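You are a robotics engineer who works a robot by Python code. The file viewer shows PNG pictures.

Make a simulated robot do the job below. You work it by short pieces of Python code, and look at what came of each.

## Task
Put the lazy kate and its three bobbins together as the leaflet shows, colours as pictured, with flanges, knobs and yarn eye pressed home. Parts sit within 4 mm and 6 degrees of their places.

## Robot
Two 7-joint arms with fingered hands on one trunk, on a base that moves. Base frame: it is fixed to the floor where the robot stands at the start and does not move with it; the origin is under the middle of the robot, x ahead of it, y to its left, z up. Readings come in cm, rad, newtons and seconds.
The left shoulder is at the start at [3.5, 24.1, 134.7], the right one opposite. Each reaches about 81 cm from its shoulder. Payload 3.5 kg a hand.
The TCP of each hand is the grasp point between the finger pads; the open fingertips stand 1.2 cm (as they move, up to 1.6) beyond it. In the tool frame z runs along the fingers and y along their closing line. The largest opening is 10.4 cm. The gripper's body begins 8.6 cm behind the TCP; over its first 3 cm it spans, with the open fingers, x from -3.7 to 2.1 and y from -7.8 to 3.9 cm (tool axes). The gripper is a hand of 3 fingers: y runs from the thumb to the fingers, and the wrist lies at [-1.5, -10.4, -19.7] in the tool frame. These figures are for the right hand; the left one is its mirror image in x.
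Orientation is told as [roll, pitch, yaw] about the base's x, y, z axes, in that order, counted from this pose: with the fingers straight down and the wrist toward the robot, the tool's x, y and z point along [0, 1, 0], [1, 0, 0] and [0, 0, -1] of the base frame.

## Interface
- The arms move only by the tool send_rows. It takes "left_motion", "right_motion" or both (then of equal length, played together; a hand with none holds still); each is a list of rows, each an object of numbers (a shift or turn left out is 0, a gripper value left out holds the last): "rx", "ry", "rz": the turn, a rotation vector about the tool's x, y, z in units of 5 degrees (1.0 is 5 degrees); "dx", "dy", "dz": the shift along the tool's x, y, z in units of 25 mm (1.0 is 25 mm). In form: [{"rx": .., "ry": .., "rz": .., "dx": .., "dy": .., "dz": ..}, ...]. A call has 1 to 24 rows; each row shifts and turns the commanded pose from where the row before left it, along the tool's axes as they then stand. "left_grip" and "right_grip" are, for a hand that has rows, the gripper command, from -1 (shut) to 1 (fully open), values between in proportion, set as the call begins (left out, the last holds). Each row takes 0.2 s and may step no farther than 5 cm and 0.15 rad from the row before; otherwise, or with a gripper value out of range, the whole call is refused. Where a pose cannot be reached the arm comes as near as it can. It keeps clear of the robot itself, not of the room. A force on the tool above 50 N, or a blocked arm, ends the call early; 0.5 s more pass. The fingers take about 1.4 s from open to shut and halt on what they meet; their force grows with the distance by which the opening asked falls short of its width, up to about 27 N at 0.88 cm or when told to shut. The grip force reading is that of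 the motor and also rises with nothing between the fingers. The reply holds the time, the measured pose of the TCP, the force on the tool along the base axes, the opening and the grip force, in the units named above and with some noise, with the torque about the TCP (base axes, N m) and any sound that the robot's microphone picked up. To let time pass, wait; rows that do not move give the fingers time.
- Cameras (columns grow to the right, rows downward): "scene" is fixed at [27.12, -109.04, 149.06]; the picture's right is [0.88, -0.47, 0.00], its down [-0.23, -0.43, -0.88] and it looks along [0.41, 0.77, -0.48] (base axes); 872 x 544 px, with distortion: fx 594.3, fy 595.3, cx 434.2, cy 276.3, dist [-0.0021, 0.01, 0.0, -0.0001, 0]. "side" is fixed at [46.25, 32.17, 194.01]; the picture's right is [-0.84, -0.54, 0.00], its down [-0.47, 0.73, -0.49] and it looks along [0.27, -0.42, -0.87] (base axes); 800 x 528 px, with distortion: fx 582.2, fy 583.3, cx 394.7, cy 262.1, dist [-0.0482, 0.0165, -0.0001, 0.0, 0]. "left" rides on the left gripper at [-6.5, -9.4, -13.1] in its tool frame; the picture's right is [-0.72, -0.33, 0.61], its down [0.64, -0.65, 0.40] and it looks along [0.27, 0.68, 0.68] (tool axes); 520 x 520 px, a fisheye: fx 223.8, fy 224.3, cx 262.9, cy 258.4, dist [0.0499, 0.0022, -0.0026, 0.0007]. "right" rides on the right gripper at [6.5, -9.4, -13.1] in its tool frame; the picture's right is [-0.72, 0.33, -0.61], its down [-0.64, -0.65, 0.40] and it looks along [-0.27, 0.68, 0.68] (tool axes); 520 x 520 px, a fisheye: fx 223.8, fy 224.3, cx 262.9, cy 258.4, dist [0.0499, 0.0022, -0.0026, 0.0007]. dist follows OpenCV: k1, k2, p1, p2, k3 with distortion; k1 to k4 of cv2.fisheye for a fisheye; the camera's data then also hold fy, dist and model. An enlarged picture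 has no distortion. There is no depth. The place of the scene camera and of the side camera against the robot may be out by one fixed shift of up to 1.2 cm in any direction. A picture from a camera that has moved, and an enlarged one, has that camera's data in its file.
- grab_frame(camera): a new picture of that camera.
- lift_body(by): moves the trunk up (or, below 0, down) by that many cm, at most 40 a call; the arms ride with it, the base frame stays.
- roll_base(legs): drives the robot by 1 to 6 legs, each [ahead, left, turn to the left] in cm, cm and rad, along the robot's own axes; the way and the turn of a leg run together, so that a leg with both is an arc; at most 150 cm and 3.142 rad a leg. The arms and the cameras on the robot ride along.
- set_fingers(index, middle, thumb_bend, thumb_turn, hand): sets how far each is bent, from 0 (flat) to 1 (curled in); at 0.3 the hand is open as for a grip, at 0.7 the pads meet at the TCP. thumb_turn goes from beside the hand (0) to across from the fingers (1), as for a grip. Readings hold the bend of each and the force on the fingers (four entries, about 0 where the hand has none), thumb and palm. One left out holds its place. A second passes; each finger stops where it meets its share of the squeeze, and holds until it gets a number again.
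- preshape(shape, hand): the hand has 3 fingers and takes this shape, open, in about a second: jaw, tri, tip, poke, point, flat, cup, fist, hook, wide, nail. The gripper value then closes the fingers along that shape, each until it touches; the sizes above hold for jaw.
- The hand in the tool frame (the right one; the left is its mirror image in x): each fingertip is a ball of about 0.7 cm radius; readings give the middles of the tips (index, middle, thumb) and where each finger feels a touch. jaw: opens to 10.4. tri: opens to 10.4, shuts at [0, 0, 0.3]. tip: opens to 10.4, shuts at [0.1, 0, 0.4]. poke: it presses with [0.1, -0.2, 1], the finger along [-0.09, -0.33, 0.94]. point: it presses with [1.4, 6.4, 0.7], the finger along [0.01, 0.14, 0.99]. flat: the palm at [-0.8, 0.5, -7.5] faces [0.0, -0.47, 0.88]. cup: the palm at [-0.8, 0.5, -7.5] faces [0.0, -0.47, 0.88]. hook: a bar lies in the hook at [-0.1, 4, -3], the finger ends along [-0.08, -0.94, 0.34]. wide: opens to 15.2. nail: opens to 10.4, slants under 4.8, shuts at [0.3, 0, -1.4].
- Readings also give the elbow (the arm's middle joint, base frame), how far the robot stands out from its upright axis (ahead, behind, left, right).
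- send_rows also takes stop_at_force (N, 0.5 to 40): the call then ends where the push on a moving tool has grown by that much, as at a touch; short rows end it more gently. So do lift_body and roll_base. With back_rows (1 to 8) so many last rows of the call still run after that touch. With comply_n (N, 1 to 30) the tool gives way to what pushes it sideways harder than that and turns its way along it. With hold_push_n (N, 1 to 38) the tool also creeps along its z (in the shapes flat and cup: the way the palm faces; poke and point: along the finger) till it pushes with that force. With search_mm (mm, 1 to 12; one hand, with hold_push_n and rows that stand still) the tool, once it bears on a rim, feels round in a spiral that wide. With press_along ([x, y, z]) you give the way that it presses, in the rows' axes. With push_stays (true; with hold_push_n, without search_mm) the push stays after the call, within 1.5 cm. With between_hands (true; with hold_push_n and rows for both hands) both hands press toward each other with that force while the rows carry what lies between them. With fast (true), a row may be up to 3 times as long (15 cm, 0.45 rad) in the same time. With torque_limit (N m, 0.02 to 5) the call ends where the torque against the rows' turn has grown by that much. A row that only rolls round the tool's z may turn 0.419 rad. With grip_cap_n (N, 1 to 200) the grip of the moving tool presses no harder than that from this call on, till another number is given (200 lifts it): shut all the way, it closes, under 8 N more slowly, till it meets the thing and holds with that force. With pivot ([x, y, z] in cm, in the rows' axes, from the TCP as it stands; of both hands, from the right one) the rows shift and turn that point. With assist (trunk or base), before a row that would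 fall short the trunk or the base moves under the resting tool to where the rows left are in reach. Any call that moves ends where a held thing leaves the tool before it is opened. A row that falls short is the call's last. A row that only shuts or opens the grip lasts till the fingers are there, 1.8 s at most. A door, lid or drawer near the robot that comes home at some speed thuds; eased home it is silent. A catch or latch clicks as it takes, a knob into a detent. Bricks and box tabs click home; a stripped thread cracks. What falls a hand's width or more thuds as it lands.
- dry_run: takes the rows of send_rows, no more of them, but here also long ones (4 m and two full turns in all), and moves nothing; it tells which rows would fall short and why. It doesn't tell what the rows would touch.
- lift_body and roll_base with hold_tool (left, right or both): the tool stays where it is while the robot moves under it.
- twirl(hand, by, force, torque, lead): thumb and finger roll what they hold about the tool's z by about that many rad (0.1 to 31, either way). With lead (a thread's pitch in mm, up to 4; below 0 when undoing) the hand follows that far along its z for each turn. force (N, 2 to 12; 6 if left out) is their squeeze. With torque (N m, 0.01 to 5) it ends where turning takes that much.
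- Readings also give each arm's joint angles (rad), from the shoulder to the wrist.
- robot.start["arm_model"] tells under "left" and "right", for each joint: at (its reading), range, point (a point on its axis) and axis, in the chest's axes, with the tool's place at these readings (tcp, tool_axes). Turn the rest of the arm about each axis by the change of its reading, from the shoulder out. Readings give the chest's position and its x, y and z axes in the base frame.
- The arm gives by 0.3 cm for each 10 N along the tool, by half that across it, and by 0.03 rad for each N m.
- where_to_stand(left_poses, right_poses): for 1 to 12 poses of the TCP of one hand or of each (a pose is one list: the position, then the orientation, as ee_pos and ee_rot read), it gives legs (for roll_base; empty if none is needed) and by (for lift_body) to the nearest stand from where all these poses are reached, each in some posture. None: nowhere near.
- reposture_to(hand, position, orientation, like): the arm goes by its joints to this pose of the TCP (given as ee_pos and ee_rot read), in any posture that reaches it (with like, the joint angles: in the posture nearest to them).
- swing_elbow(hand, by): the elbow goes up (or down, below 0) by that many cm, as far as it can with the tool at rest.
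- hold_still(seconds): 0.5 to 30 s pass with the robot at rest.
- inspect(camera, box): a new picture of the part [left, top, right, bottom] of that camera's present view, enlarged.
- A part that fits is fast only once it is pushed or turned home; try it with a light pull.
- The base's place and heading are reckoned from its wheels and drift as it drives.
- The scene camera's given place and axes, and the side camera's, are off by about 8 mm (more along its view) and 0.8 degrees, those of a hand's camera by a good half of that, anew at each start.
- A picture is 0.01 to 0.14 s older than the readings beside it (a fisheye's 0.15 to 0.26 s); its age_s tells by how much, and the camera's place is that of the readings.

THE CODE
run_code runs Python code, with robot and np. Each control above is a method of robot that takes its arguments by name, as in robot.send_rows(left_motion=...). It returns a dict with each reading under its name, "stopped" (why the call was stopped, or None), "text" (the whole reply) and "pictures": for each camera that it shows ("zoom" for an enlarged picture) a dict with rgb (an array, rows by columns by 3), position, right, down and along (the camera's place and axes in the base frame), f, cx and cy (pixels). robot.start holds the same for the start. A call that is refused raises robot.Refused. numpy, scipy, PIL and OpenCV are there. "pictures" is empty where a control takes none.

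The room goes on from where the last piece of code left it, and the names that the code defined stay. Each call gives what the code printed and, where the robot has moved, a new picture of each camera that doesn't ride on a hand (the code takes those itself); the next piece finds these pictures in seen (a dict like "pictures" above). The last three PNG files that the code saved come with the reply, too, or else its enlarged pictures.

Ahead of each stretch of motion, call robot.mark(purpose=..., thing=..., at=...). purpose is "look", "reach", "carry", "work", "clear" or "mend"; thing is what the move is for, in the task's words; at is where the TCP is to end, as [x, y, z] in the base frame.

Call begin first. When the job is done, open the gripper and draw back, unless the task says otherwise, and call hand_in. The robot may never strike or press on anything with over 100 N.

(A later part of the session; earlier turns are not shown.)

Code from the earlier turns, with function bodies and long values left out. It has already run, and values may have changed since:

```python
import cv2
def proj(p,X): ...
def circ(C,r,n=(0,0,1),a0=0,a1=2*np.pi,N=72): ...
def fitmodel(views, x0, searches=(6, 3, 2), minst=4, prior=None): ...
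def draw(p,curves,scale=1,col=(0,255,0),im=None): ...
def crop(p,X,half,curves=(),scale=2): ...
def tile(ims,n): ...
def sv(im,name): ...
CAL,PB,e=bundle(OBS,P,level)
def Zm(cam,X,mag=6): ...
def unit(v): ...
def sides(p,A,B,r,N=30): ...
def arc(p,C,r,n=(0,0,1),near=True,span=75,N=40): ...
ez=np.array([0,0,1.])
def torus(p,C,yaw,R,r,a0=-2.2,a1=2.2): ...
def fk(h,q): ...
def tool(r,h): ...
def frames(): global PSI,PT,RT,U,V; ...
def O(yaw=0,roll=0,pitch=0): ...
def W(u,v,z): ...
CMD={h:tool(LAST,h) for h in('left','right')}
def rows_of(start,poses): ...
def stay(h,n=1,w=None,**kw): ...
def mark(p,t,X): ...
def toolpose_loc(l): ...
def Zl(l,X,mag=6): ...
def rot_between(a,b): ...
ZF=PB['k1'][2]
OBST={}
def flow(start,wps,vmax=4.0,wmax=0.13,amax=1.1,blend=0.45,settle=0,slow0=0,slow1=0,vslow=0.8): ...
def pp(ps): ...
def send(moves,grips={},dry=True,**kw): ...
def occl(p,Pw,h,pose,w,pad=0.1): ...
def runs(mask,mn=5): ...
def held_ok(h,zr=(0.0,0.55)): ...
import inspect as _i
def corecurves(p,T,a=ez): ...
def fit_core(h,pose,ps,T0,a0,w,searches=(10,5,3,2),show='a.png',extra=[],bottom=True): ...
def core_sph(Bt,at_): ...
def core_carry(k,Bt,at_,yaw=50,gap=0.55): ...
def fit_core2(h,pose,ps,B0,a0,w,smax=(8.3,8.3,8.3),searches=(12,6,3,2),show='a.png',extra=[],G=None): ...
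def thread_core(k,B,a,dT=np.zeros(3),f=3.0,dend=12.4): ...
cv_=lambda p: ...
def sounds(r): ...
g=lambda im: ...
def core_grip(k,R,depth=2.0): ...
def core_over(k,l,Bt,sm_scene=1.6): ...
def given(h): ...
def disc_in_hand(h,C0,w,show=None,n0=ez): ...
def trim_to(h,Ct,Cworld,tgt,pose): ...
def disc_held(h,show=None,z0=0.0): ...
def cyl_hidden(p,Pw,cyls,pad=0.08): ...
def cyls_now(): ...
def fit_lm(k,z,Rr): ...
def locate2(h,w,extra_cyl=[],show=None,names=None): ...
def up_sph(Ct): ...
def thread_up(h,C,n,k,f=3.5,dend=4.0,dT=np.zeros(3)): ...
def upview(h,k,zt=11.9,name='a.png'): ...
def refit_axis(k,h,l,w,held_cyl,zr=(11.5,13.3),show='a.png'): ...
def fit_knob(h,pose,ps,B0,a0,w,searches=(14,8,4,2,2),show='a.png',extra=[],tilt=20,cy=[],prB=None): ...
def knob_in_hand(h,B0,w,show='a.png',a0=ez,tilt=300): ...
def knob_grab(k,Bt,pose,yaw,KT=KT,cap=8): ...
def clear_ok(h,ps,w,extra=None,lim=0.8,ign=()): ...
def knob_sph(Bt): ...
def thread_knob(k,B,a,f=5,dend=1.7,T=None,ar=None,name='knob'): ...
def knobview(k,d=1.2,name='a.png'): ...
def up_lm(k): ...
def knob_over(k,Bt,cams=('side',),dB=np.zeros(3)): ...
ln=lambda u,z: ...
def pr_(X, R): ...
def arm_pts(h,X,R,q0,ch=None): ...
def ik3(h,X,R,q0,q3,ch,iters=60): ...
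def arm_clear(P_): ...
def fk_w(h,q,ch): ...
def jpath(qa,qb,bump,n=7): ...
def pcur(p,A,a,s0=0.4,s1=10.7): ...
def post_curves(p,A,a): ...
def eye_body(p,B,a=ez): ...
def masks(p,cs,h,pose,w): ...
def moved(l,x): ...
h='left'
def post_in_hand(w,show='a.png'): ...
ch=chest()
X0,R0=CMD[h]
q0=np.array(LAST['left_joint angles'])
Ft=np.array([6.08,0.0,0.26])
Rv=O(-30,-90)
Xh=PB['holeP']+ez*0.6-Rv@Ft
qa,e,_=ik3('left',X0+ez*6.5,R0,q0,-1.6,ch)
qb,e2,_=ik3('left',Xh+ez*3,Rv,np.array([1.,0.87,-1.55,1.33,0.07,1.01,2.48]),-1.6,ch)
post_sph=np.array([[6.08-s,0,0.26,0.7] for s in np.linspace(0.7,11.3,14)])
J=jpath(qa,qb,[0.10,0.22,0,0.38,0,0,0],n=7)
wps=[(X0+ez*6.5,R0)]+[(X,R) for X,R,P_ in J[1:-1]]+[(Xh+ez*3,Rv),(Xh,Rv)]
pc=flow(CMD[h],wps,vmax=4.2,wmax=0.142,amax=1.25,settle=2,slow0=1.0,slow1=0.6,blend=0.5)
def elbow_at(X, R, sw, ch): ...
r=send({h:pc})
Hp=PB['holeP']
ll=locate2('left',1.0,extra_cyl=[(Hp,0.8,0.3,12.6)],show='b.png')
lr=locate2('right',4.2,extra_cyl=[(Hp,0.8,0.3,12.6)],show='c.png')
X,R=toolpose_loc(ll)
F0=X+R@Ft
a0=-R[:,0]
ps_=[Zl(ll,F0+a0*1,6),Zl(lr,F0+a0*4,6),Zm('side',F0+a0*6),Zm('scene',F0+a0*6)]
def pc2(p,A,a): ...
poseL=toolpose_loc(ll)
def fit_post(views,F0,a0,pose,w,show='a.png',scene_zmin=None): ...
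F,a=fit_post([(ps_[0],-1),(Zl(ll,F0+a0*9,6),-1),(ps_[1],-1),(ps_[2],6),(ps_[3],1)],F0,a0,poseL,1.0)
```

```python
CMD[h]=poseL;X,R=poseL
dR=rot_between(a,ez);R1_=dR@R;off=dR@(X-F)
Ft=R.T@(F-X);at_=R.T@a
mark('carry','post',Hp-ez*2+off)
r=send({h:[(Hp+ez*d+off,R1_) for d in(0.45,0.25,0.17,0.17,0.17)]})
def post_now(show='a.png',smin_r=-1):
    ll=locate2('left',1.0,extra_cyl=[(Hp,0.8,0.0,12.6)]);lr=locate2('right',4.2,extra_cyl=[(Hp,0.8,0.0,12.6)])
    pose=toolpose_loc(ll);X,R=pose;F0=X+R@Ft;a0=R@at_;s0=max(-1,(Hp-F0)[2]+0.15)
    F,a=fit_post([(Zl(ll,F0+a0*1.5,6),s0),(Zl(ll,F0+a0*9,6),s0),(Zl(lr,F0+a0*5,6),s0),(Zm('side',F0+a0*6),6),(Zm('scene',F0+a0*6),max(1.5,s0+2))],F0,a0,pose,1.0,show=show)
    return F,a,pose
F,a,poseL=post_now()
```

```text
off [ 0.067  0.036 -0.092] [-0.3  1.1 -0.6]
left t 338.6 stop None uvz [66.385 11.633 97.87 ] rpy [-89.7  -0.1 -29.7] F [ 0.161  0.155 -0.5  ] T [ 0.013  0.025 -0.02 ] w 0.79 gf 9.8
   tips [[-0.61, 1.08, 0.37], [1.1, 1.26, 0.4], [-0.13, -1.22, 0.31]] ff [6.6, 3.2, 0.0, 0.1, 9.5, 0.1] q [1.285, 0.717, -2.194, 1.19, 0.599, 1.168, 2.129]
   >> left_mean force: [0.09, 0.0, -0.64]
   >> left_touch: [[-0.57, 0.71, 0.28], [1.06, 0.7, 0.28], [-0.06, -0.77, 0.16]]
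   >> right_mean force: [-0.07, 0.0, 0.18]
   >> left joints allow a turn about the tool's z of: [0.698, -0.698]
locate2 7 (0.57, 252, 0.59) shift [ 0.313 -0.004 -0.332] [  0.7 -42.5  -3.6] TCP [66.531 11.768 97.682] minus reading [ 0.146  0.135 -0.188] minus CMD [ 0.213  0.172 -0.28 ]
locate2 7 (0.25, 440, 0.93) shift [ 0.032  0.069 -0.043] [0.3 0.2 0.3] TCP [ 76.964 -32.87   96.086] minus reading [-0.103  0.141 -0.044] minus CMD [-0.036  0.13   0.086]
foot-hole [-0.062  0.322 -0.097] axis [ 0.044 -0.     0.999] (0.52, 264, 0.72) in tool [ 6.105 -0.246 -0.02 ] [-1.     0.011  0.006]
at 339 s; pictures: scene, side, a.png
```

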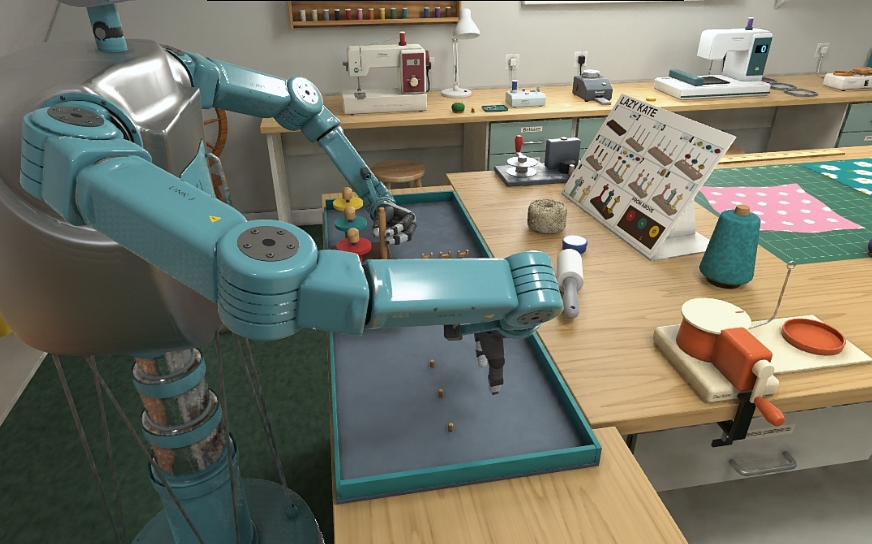

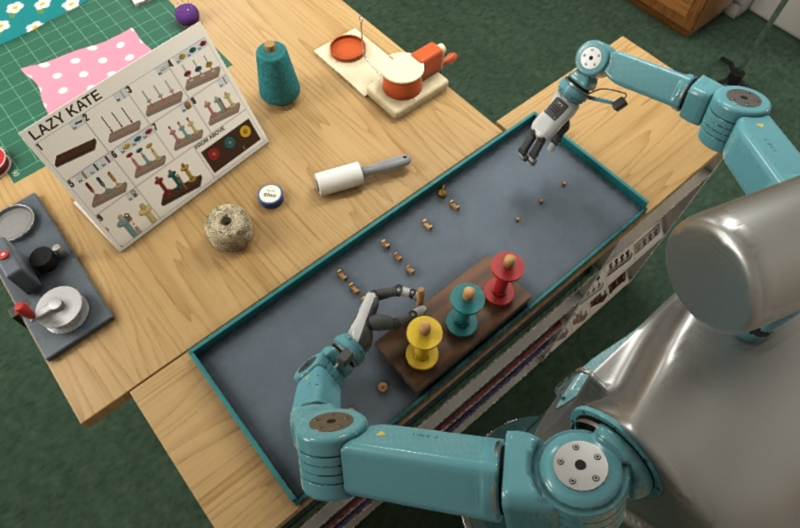

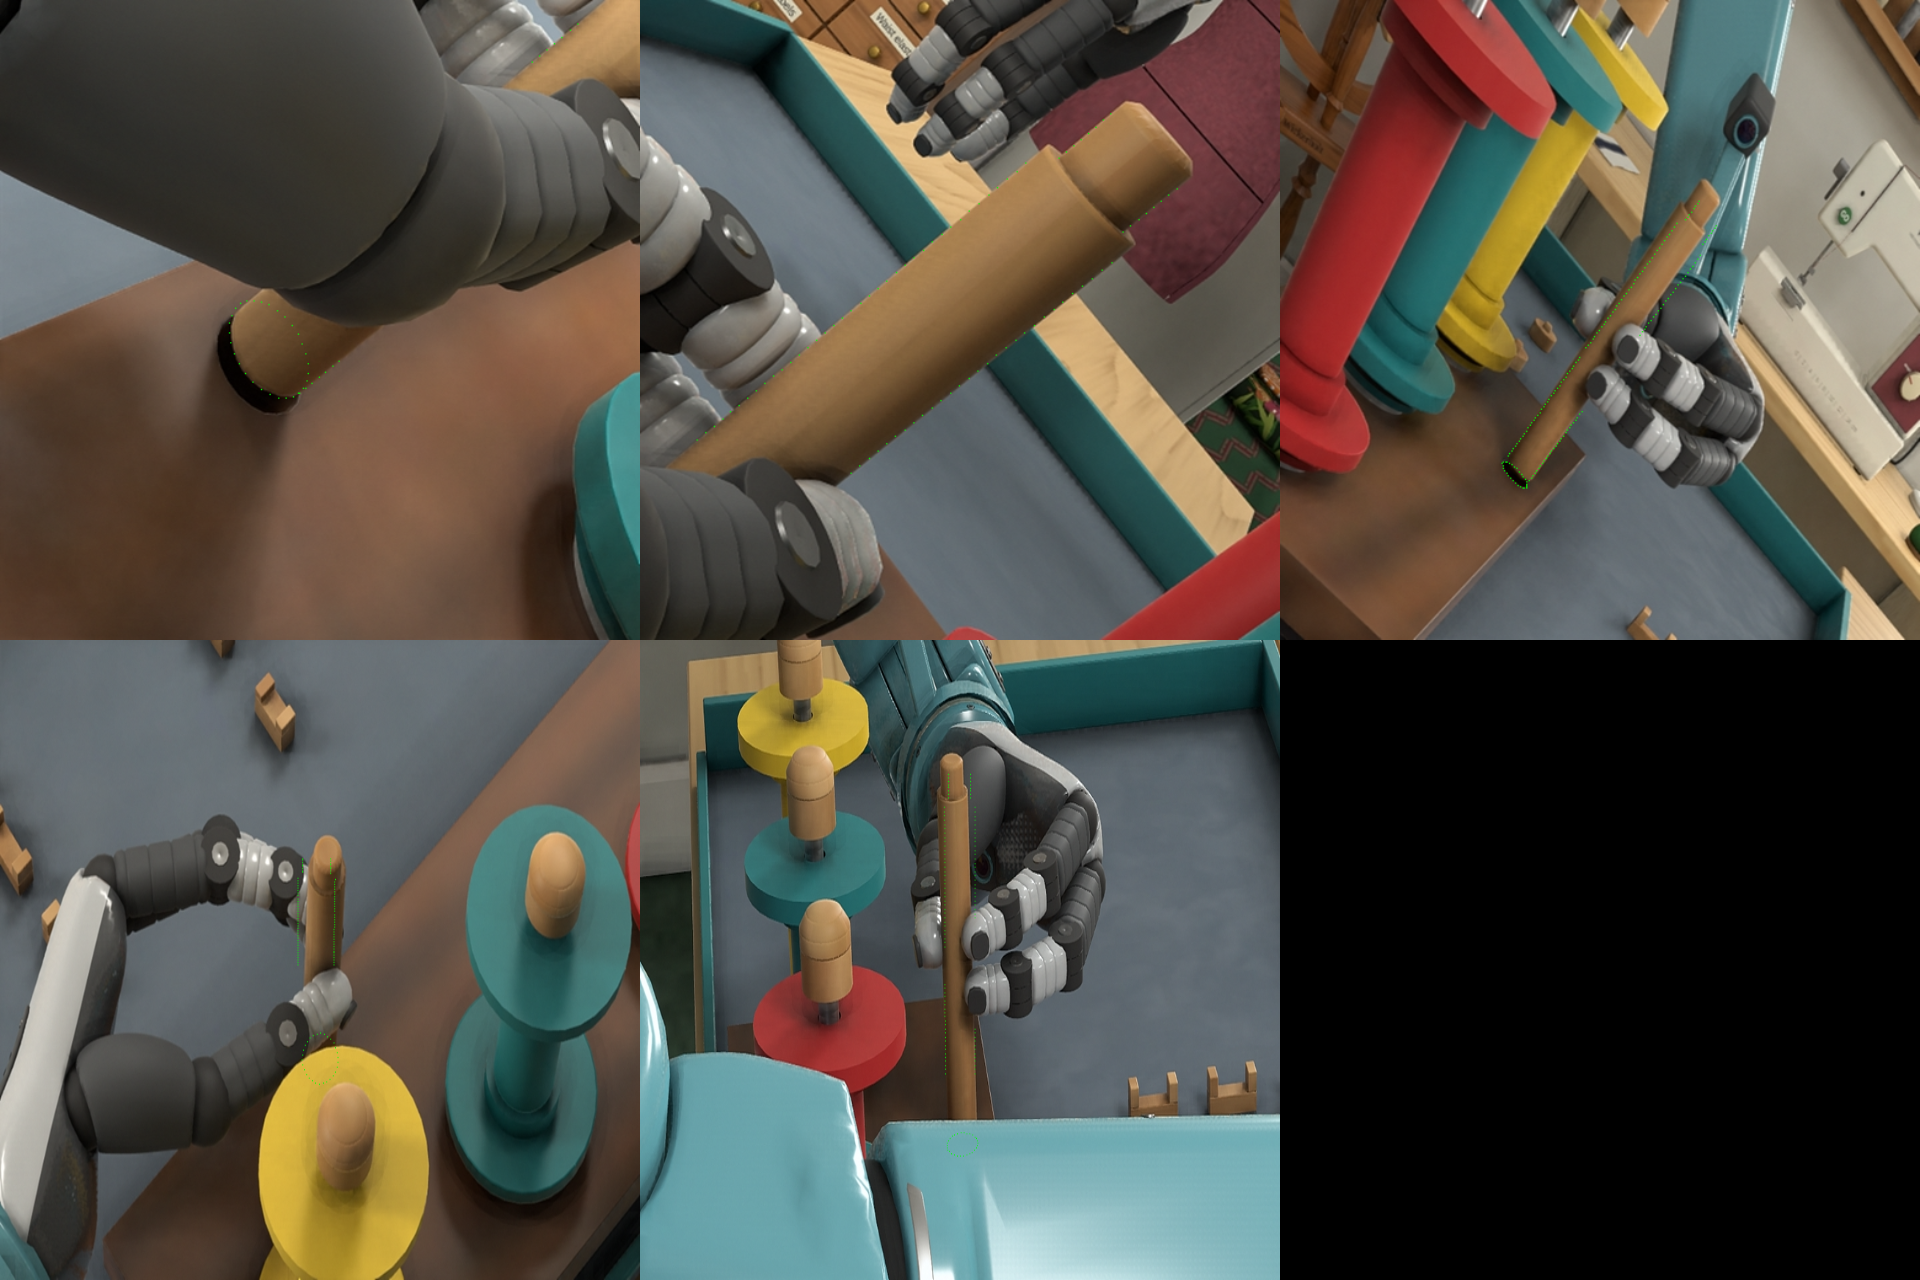

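```python
def post_now(show='a.png'):
    ll=locate2('left',1.0,extra_cyl=[(Hp,0.8,0.0,12.6)],names=['flA','flB','flC']);lr=locate2('right',4.2,extra_cyl=[(Hp,0.8,0.0,12.6)])
    pose=toolpose_loc(ll);X,R=pose;F0=X+R@Ft;a0=R@at_;s0=max(-1,(Hp-F0)[2]+0.15)
    F,a=fit_post([(Zl(ll,F0+a0*1.5,6),s0),(Zl(ll,F0+a0*9,6),s0),(Zl(lr,F0+a0*5,6),s0),(Zm('side',F0+a0*6),6),(Zm('scene',F0+a0*6),max(1.5,s0+2))],F0,a0,pose,1.0,show=show)
    return F,a,pose
F,a,poseL=post_now()
```

```text
locate2 3 (0.15, 210, 0.96) shift [-0.133 -0.131  0.108] [ 1.5 -0.3 -4.2] TCP [66.355 11.718 98.003] minus reading [-0.029  0.086  0.133] minus CMD [0.038 0.122 0.041]
locate2 7 (0.25, 439, 0.92) shift [ 0.034  0.069 -0.043] [0.3 0.2 0.3] TCP [ 76.966 -32.868  96.086] minus reading [-0.101  0.142 -0.044] minus CMD [-0.034  0.132  0.086]
foot-hole [0.035 0.077 0.186] axis [0.003 0.005 1.   ] (0.31, 441, 0.88) in tool [ 6.132 -0.091  0.2  ] [-1.     0.002 -0.009]
at 339 s; pictures: a.png
```

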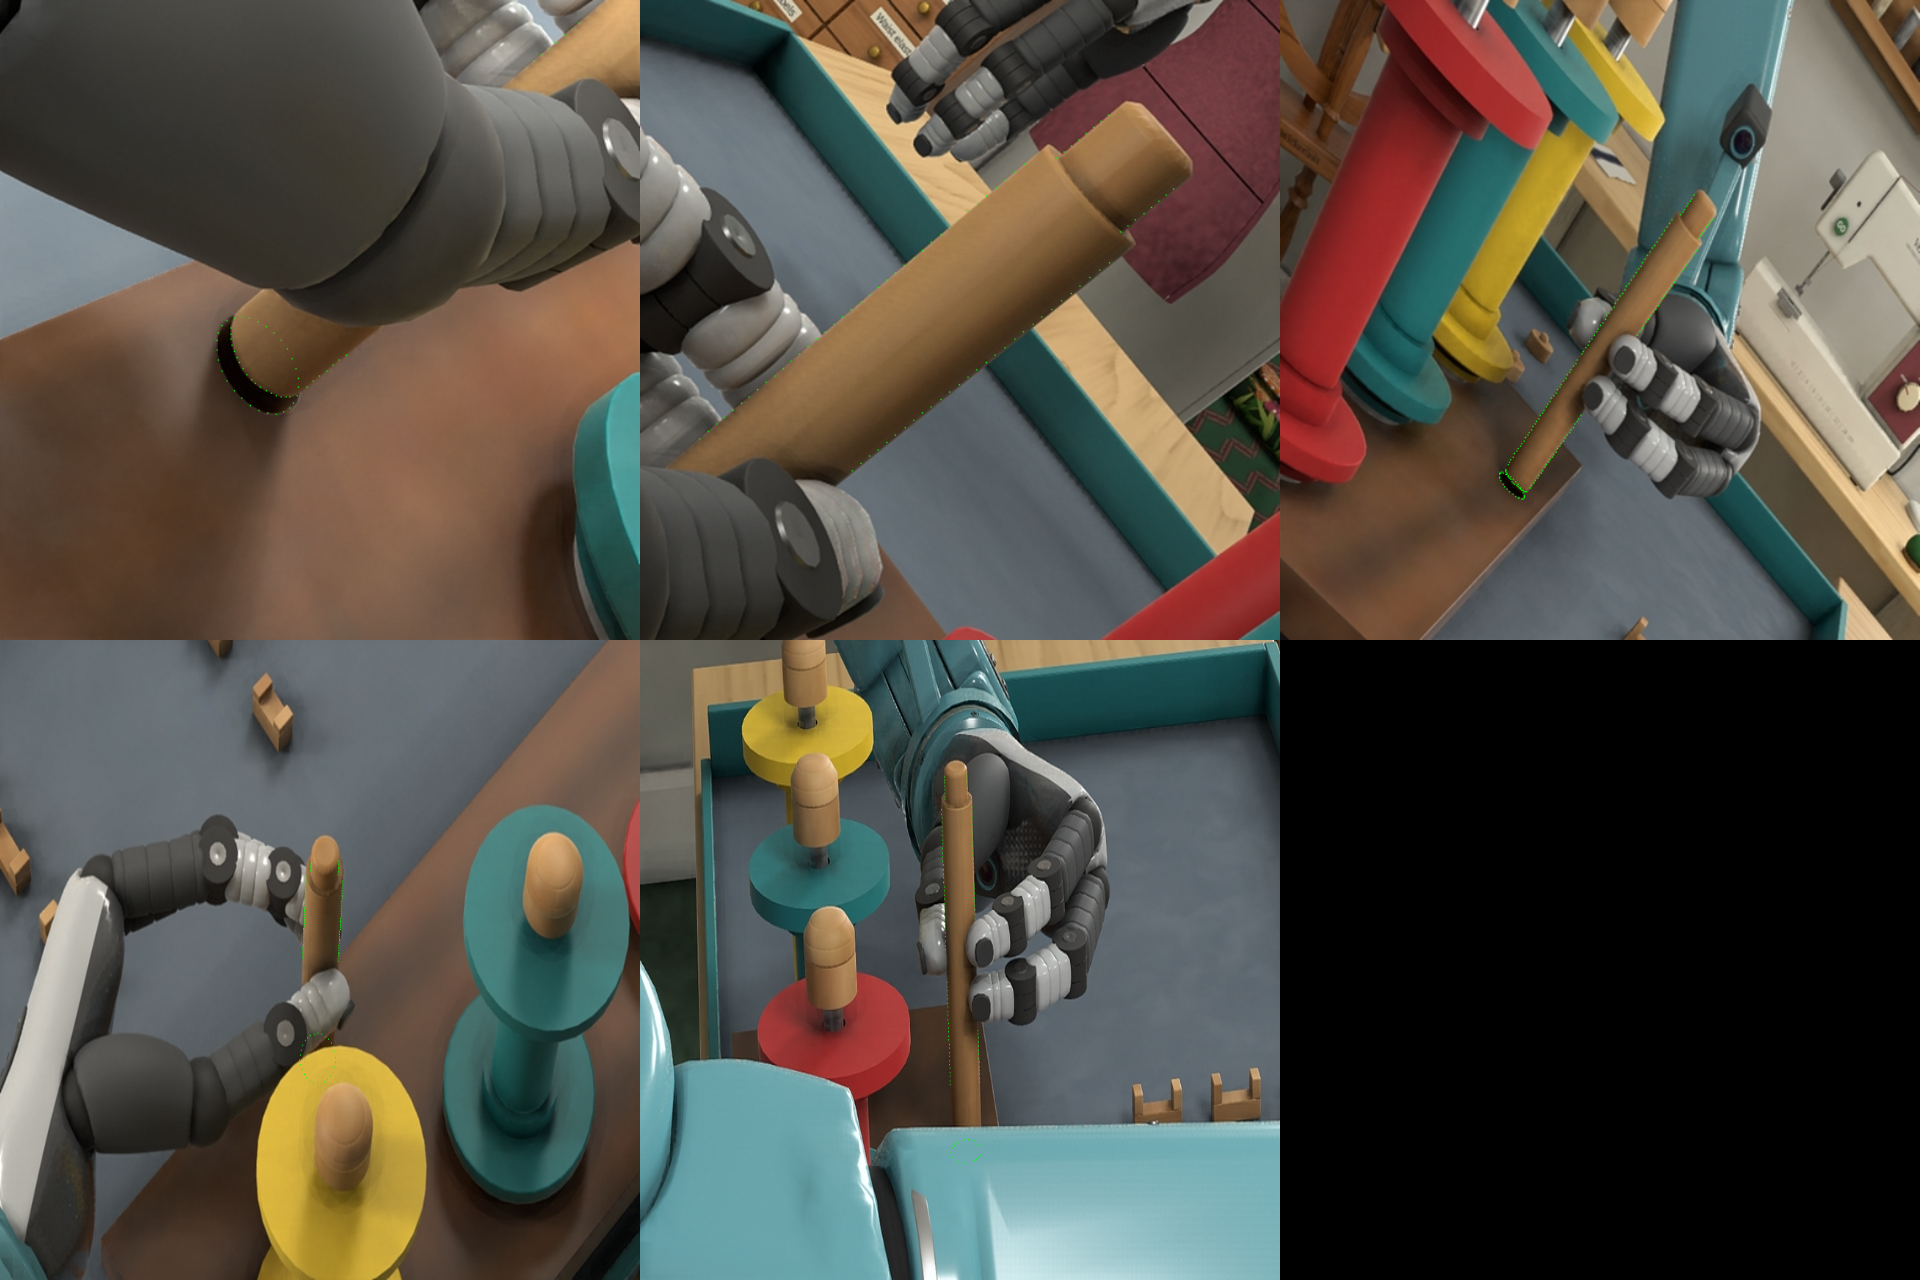

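```python
CMD[h]=poseL;X,R=poseL
Ft=R.T@(F-X);at_=R.T@a;off=X-F
ds=[0.12,-0.03,-0.18,-0.38,-0.65,-0.95,-1.25,-1.55,-1.8,-2.0,-2.15,-2.3]
r=send({h:[(Hp+ez*d+off,R) for d in ds]},stop_at_force=2.5)
print('foot depth',(tool(r,h)[0]-off-Hp)[2],sounds(r))
F,a,poseL=post_now()
```

```text
left t 341.7 stop stopped in row 12 (left hand): the force on the tool changed by as much as was asked; the commanded pose now lies on the row's line, as far along as the tool got uvz [66.51  11.598 95.64 ] rpy [-89.7  -0.1 -29.7] F [0.322 0.31  1.2  ] T [ 0.018 -0.026  0.01 ] w 0.78 gf 9.7
   tips [[-0.61, 1.08, 0.37], [1.11, 1.08, 0.41], [-0.13, -1.22, 0.31]] ff [6.5, 3.2, 0.1, 0.0, 9.4, 0.0] q [1.218, 0.663, -2.178, 1.082, 0.602, 1.213, 2.122]
   >> left_touch: [[-0.54, 0.76, 0.22], [1.05, 0.67, 0.31], [-0.07, -0.74, 0.25]]
   >> left joints allow a turn about the tool's z of: [0.524, -0.873]
   >> stopped in row 12 (left hand): the force on the tool changed by as much as was asked; the commanded pose now lies on the row's line, as far along as the tool got
foot depth -2.1770023071192526 []
locate2 3 (0.12, 210, 0.96) shift [-0.09  -0.056 -0.019] [ 2.3 -0.2 -2.7] TCP [66.416 11.607 95.772] minus reading [-0.094  0.009  0.132] minus CMD [-0.094  0.009  0.132]
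locate2 7 (0.23, 440, 0.95) shift [ 0.036  0.075 -0.053] [0.3 1.1 0.3] TCP [ 76.97  -32.862  96.075] minus reading [-0.088  0.152 -0.055] minus CMD [-0.03   0.138  0.075]
foot-hole [-0.008  0.036 -2.044] axis [ 0.016 -0.005  1.   ] (0.35, 356, 0.76) in tool [ 6.131 -0.215  0.188] [-1.     0.018 -0.005]
at 342 s; pictures: scene, side, a.png
```

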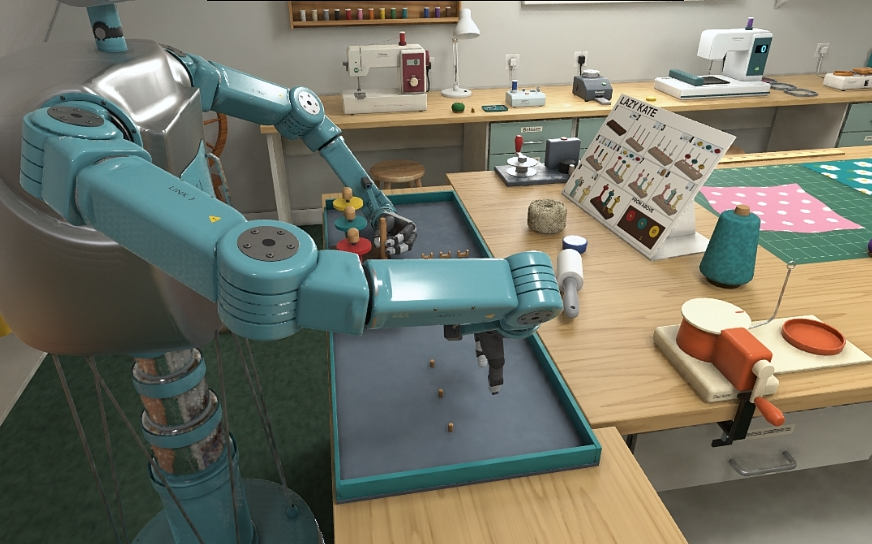

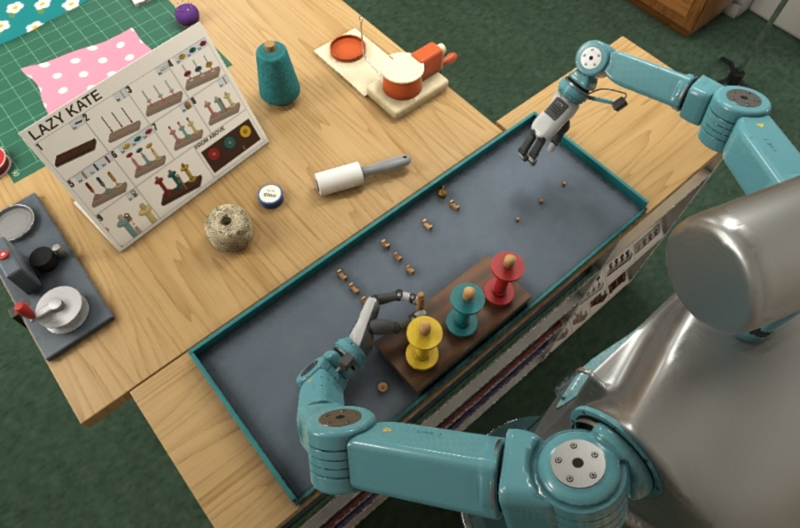

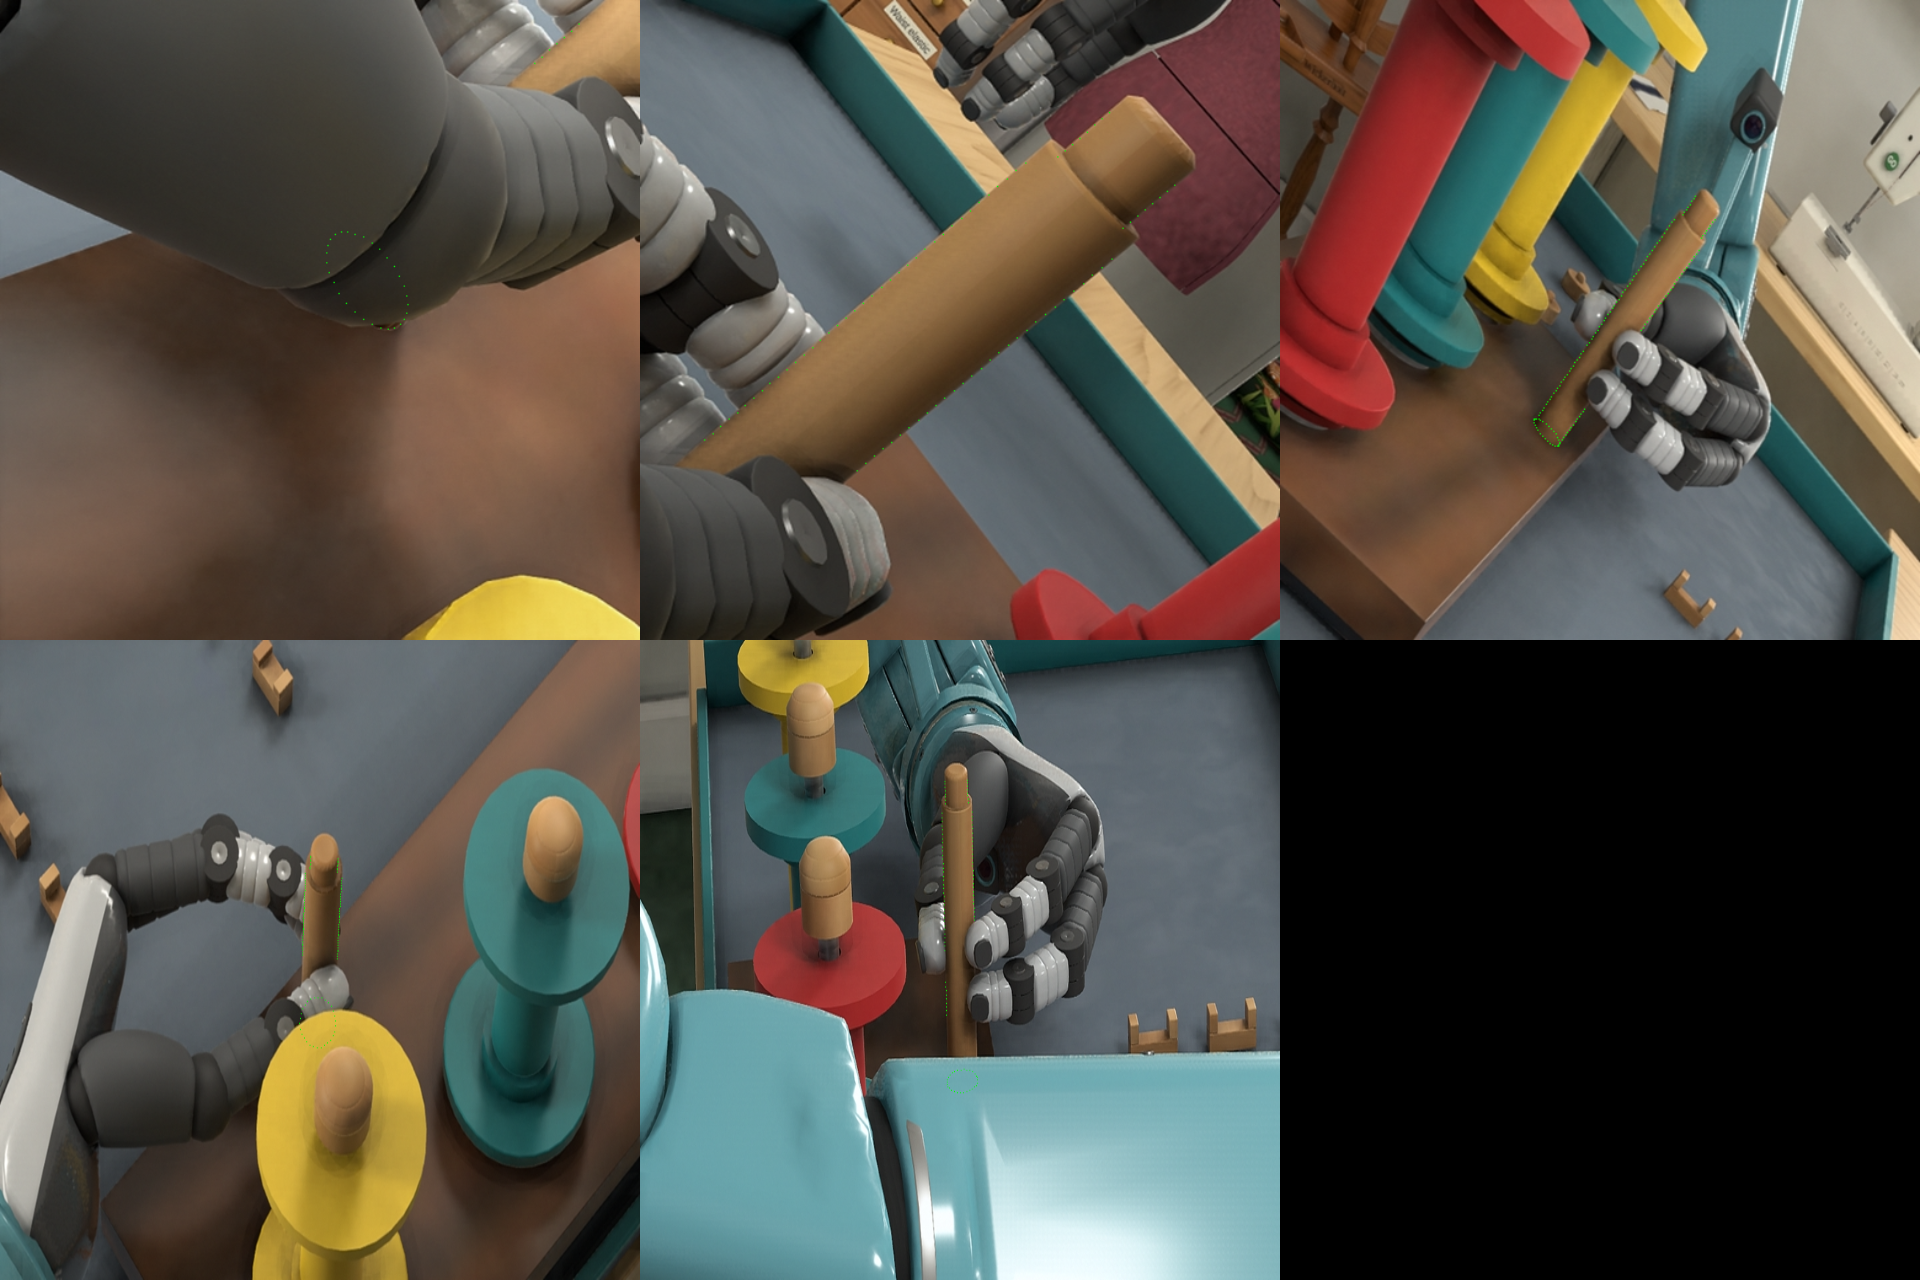

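```python
h='left';CMD[h]=poseL
X0,R0=CMD[h]
Xe=W(73,26,104);Re=O(-10,-90)
pl=flow(CMD[h],[(X0-R0[:,2]*4+ez*1.5+R0[:,1]*0.2,R0),(W(71.5,20,101.5),O(-24,-90)),(Xe,Re)],vmax=3.5,slow0=0.8)
OBST['post']=('holeP',0.7,0,9.9)
clear_ok(h,pl,3.8,ign=('post','board','floor'))
mark('clear','post',Xe)
r=stay(h,1,w=3.8)
r=send({h:pl})
print(r['stopped'],sounds(r))
for yaw in(92,100):
    g=(PB['eyeB']+ez*1.25,O(yaw))
    print(robot.dry_run(right_motion=rows_of(CMD['right'],[(g[0]+ez*5,g[1]),g]))['text'])
p=Zm('side',PB['eyeB']);ln=lambda u,z:np.array([W(u,v,z) for v in np.linspace(-17,-8,25)])
lr=locate2('right',4.2)
p2=Zl(lr,PB['eyeB']+ez,6)
sv(tile([cv2.resize(crop(q,PB['eyeB']+ez,160,[ln(88.2,ZF),ln(88.2,91.1)]+eye_body(q,PB['eyeB']),2),(640,640)) for q in(p,p2)],2),'a.png')
```

```text
clearance left {'post': (0.96, 0, [-0.0, -2.7, 0.3]), 'board': (1.25, 0, [2.2, -3.1, -11.3]), 'floor': (0.6, 0, [1.5, -10.4, -19.7])}
   off [ 0.101  0.004 -0.162] [ 2.7 -0.5 -0.7]
left t 343.2 stop None uvz [66.517 11.611 95.61 ] rpy [-89.7  -0.1 -29.7] F [ 0.089 -0.286 -0.6  ] T [0.007 0.013 0.   ] w 3.6 gf 0.0
   tips [[-0.64, 2.69, 0.36], [1.09, 2.57, 0.4], [0.03, -2.69, 0.31]] ff [0.1, 0.0, 0.1, 0.0, 0.1, 0.1] q [1.218, 0.663, -2.178, 1.082, 0.602, 1.213, 2.122]
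   >> left_mean force: [-0.05, 0.07, 0.29]
   >> right_mean force: [-0.1, -0.02, 0.1]
   >> left joints allow a turn about the tool's z of: [0.524, -0.873]
   off [-0.105 -0.064 -0.17 ] [ 3.1  1.5 -7.5]
left t 345.6 stop None uvz [ 72.895  25.936 103.83 ] rpy [-89.8   0.1 -10.4] F [ 0.751 -0.394 -0.1  ] T [-0.025  0.013  0.01 ] w 3.6 gf 0.1
   tips [[-0.64, 2.69, 0.36], [1.09, 2.57, 0.4], [0.03, -2.69, 0.31]] ff [0.1, 0.0, 0.0, 0.1, 0.1, 0.0] q [1.339, 1.011, -2.072, 1.152, 0.604, 1.159, 2.29]
   >> left joints allow a turn about the tool's z of: [0.698, -0.698]
None []
right hand would fall short: row 1, 2 (row 1: the arm is stretched; short by 6.6 cm and 0.035 rad; the last pose is in reach with the trunk moved by -20.0 cm; with assist the robot looks for a place from which the rows are in reach)
right fingertips at the last pose, as now bent (base frame): [[78.6, -35.0, 89.6], [80.3, -35.5, 89.6], [77.7, -40.7, 89.7]]
right hand would fall short: row 1, 2 (row 1: the arm is stretched; short by 8.7 cm and 0.105 rad; the last pose is in reach with the trunk moved by -25.0 cm; with assist the robot looks for a place from which the rows are in reach)
right fingertips at the last pose, as now bent (base frame): [[78.2, -35.0, 89.6], [79.9, -35.2, 89.6], [78.1, -40.8, 89.7]]
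locate2 7 (0.2, 431, 0.92) shift [-0.001  0.098 -0.043] [ 0.1  1.5 -0.2] TCP [ 76.955 -32.835  96.09 ] minus reading [-0.116  0.185 -0.03 ] minus CMD [-0.045  0.165  0.09 ]
at 346 s; pictures: scene, side, a.png
```

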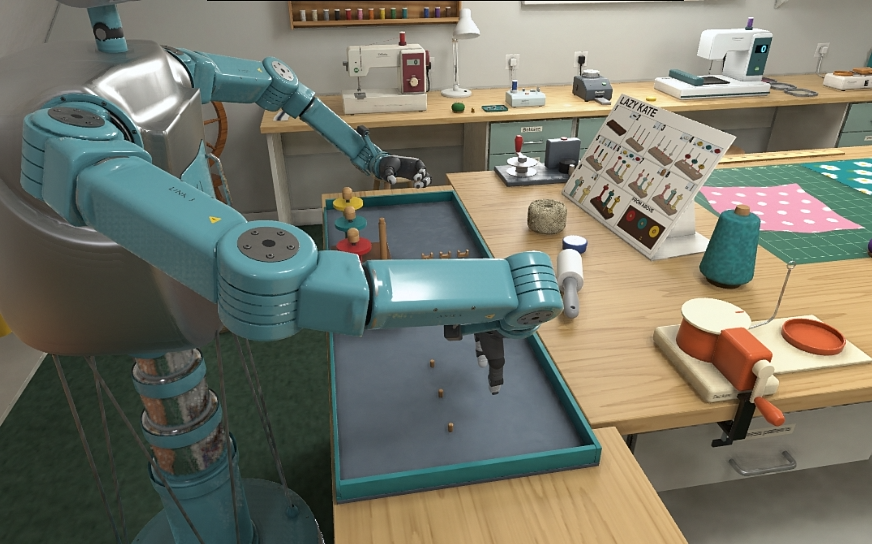

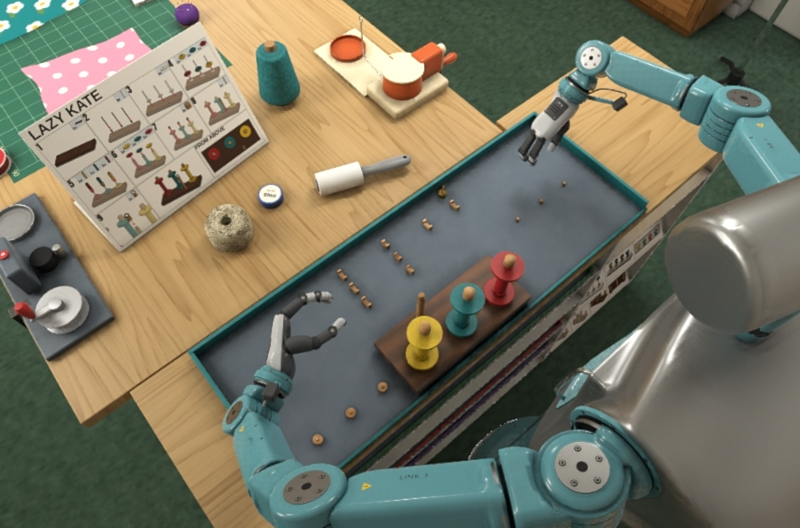

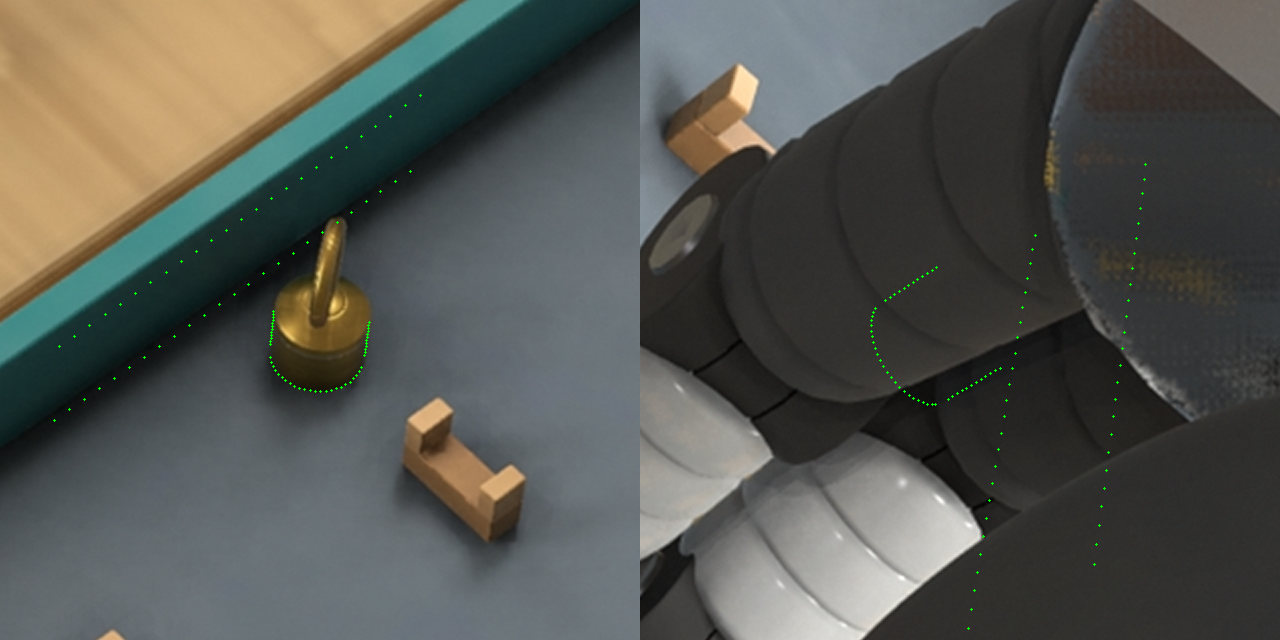

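```python
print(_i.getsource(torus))
ll=locate2('left',3.6,names=['flA','flB','flC'])
pL=Zl(ll,PB['eyeB']+ez,6);pS=Zm('side',PB['eyeB']+ez)
ln=lambda u,z:np.array([W(u,v,z) for v in np.linspace(-17,-8,40)])
x,q=fitmodel([(p,lambda x:[ln(x[0],x[1])]) for p in(pS,pL)],np.array([88.4,91.5]),searches=(10,6,3,2),minst=2.5);print('rim top inner edge',x,q)
# post top
def ptop(p,T):
    a=unit(T-(Hp-ez*2));A=T-a*11.9
    return sides(p,A+a*6,A+a*10.7,.685,30)+sides(p,A+a*11.0,A+a*11.7,.51,8)+[arc(p,T-a*.02,.37,a,near=False,span=50,N=12) if unit(p['position']-T)[2]<0.7 else arc(p,T-a*.15,.51,a,near=False,span=70,N=14)]
T0=Hp+ez*9.9
vs=[(p,lambda x,p=p:ptop(p,x)) for p in(Zm('side',T0),Zm('scene',T0-ez),Zl(ll,T0-ez,6))]
PT_,q=fitmodel(vs,T0,searches=(8,5,3,2),minst=2.5);print('post top',RT.T@(PT_-Hp),q)
sv(tile([cv2.resize(crop(q_,PB['eyeB']+ez,160,[ln(x[0],ZF),ln(x[0],x[1])]+eye_body(q_,PB['eyeB']),2),(640,640)) for q_ in(pS,pL)],2),'a.png')
sv(tile([cv2.resize(crop(p,PT_-ez,90,f(PT_),3),(640,640)) for p,f in vs],3),'b.png')
```

```text
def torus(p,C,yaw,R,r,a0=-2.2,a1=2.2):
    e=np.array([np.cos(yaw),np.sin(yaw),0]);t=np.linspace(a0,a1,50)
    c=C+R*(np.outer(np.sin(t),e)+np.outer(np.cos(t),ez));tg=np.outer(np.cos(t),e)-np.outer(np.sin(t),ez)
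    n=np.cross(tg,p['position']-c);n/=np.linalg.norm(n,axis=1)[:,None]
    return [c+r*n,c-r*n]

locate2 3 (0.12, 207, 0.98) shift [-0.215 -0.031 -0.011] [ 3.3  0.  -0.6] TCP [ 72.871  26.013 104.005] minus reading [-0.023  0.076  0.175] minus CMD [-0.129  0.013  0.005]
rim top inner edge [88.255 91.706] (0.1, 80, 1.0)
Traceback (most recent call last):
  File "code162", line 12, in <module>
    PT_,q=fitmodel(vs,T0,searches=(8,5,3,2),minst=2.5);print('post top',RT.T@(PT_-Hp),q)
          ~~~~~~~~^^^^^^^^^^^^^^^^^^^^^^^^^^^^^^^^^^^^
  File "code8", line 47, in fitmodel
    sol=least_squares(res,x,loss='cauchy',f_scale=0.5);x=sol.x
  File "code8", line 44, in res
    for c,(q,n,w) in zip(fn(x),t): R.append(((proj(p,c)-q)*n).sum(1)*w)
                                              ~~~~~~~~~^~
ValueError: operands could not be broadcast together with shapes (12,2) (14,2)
at 346 s; pictures: 1422_zoom.png, 1423_zoom.png, 1424_zoom.png
```

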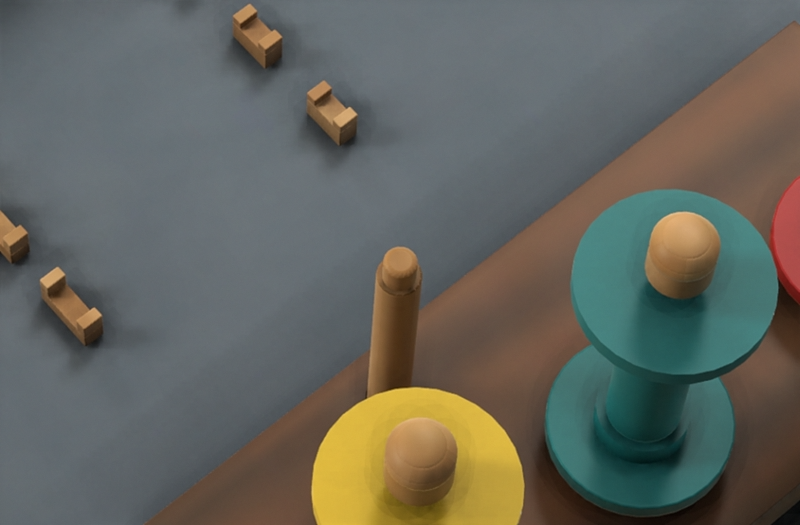

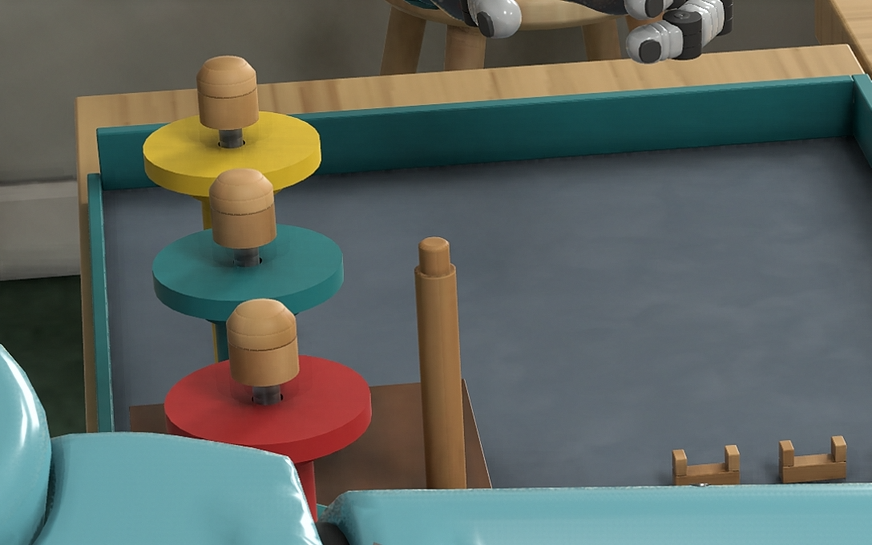

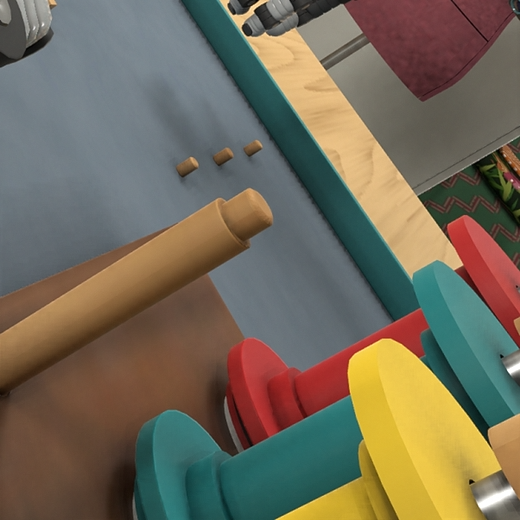

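```python
RIM=x.copy()
def ptop(p,T):
    a=unit(T-(Hp-ez*2));A=T-a*11.9
    return sides(p,A+a*6,A+a*10.7,.685,30)+sides(p,A+a*11.0,A+a*11.7,.51,8)+[arc(p,T-a*.02,.37,a,near=False,span=50,N=12) if p['cam']!='side' else arc(p,T-a*.15,.51,a,near=False,span=70,N=14)]
def fit_ptop(extra=[],cams=('side','scene'),T0=None,show='b.png'):
    T0=Hp+ez*9.9 if T0 is None else T0
    vs=[(p,lambda x,p=p:ptop(p,x)) for p in [Zm(c,T0-ez*.5) for c in cams]+extra]
    T,q=fitmodel(vs,T0,searches=(8,5,3,2),minst=2.5,prior=lambda x:[(x[2]-T0[2])*3]);print('post top',RT.T@(T-Hp),q)
    sv(tile([cv2.resize(crop(p,T-ez,90,f(T),3),(640,640)) for p,f in vs],3),show);return T
PT_=fit_ptop([Zl(ll,T0-ez,6)])
sv(tile([cv2.resize(crop(q_,PB['eyeB']+ez,160,[ln(RIM[0],ZF),ln(RIM[0],RIM[1])]+eye_body(q_,PB['eyeB'])+torus(q_,PB['eyeB']+ez*2.5,np.radians(-70.5),.88,.16),2),(640,640)) for q_ in(pS,pL)],2),'a.png')
```

```text
post top [-0.014  0.008 10.06 ] (0.42, 258, 0.82)
at 346 s; pictures: b.png, a.png
```

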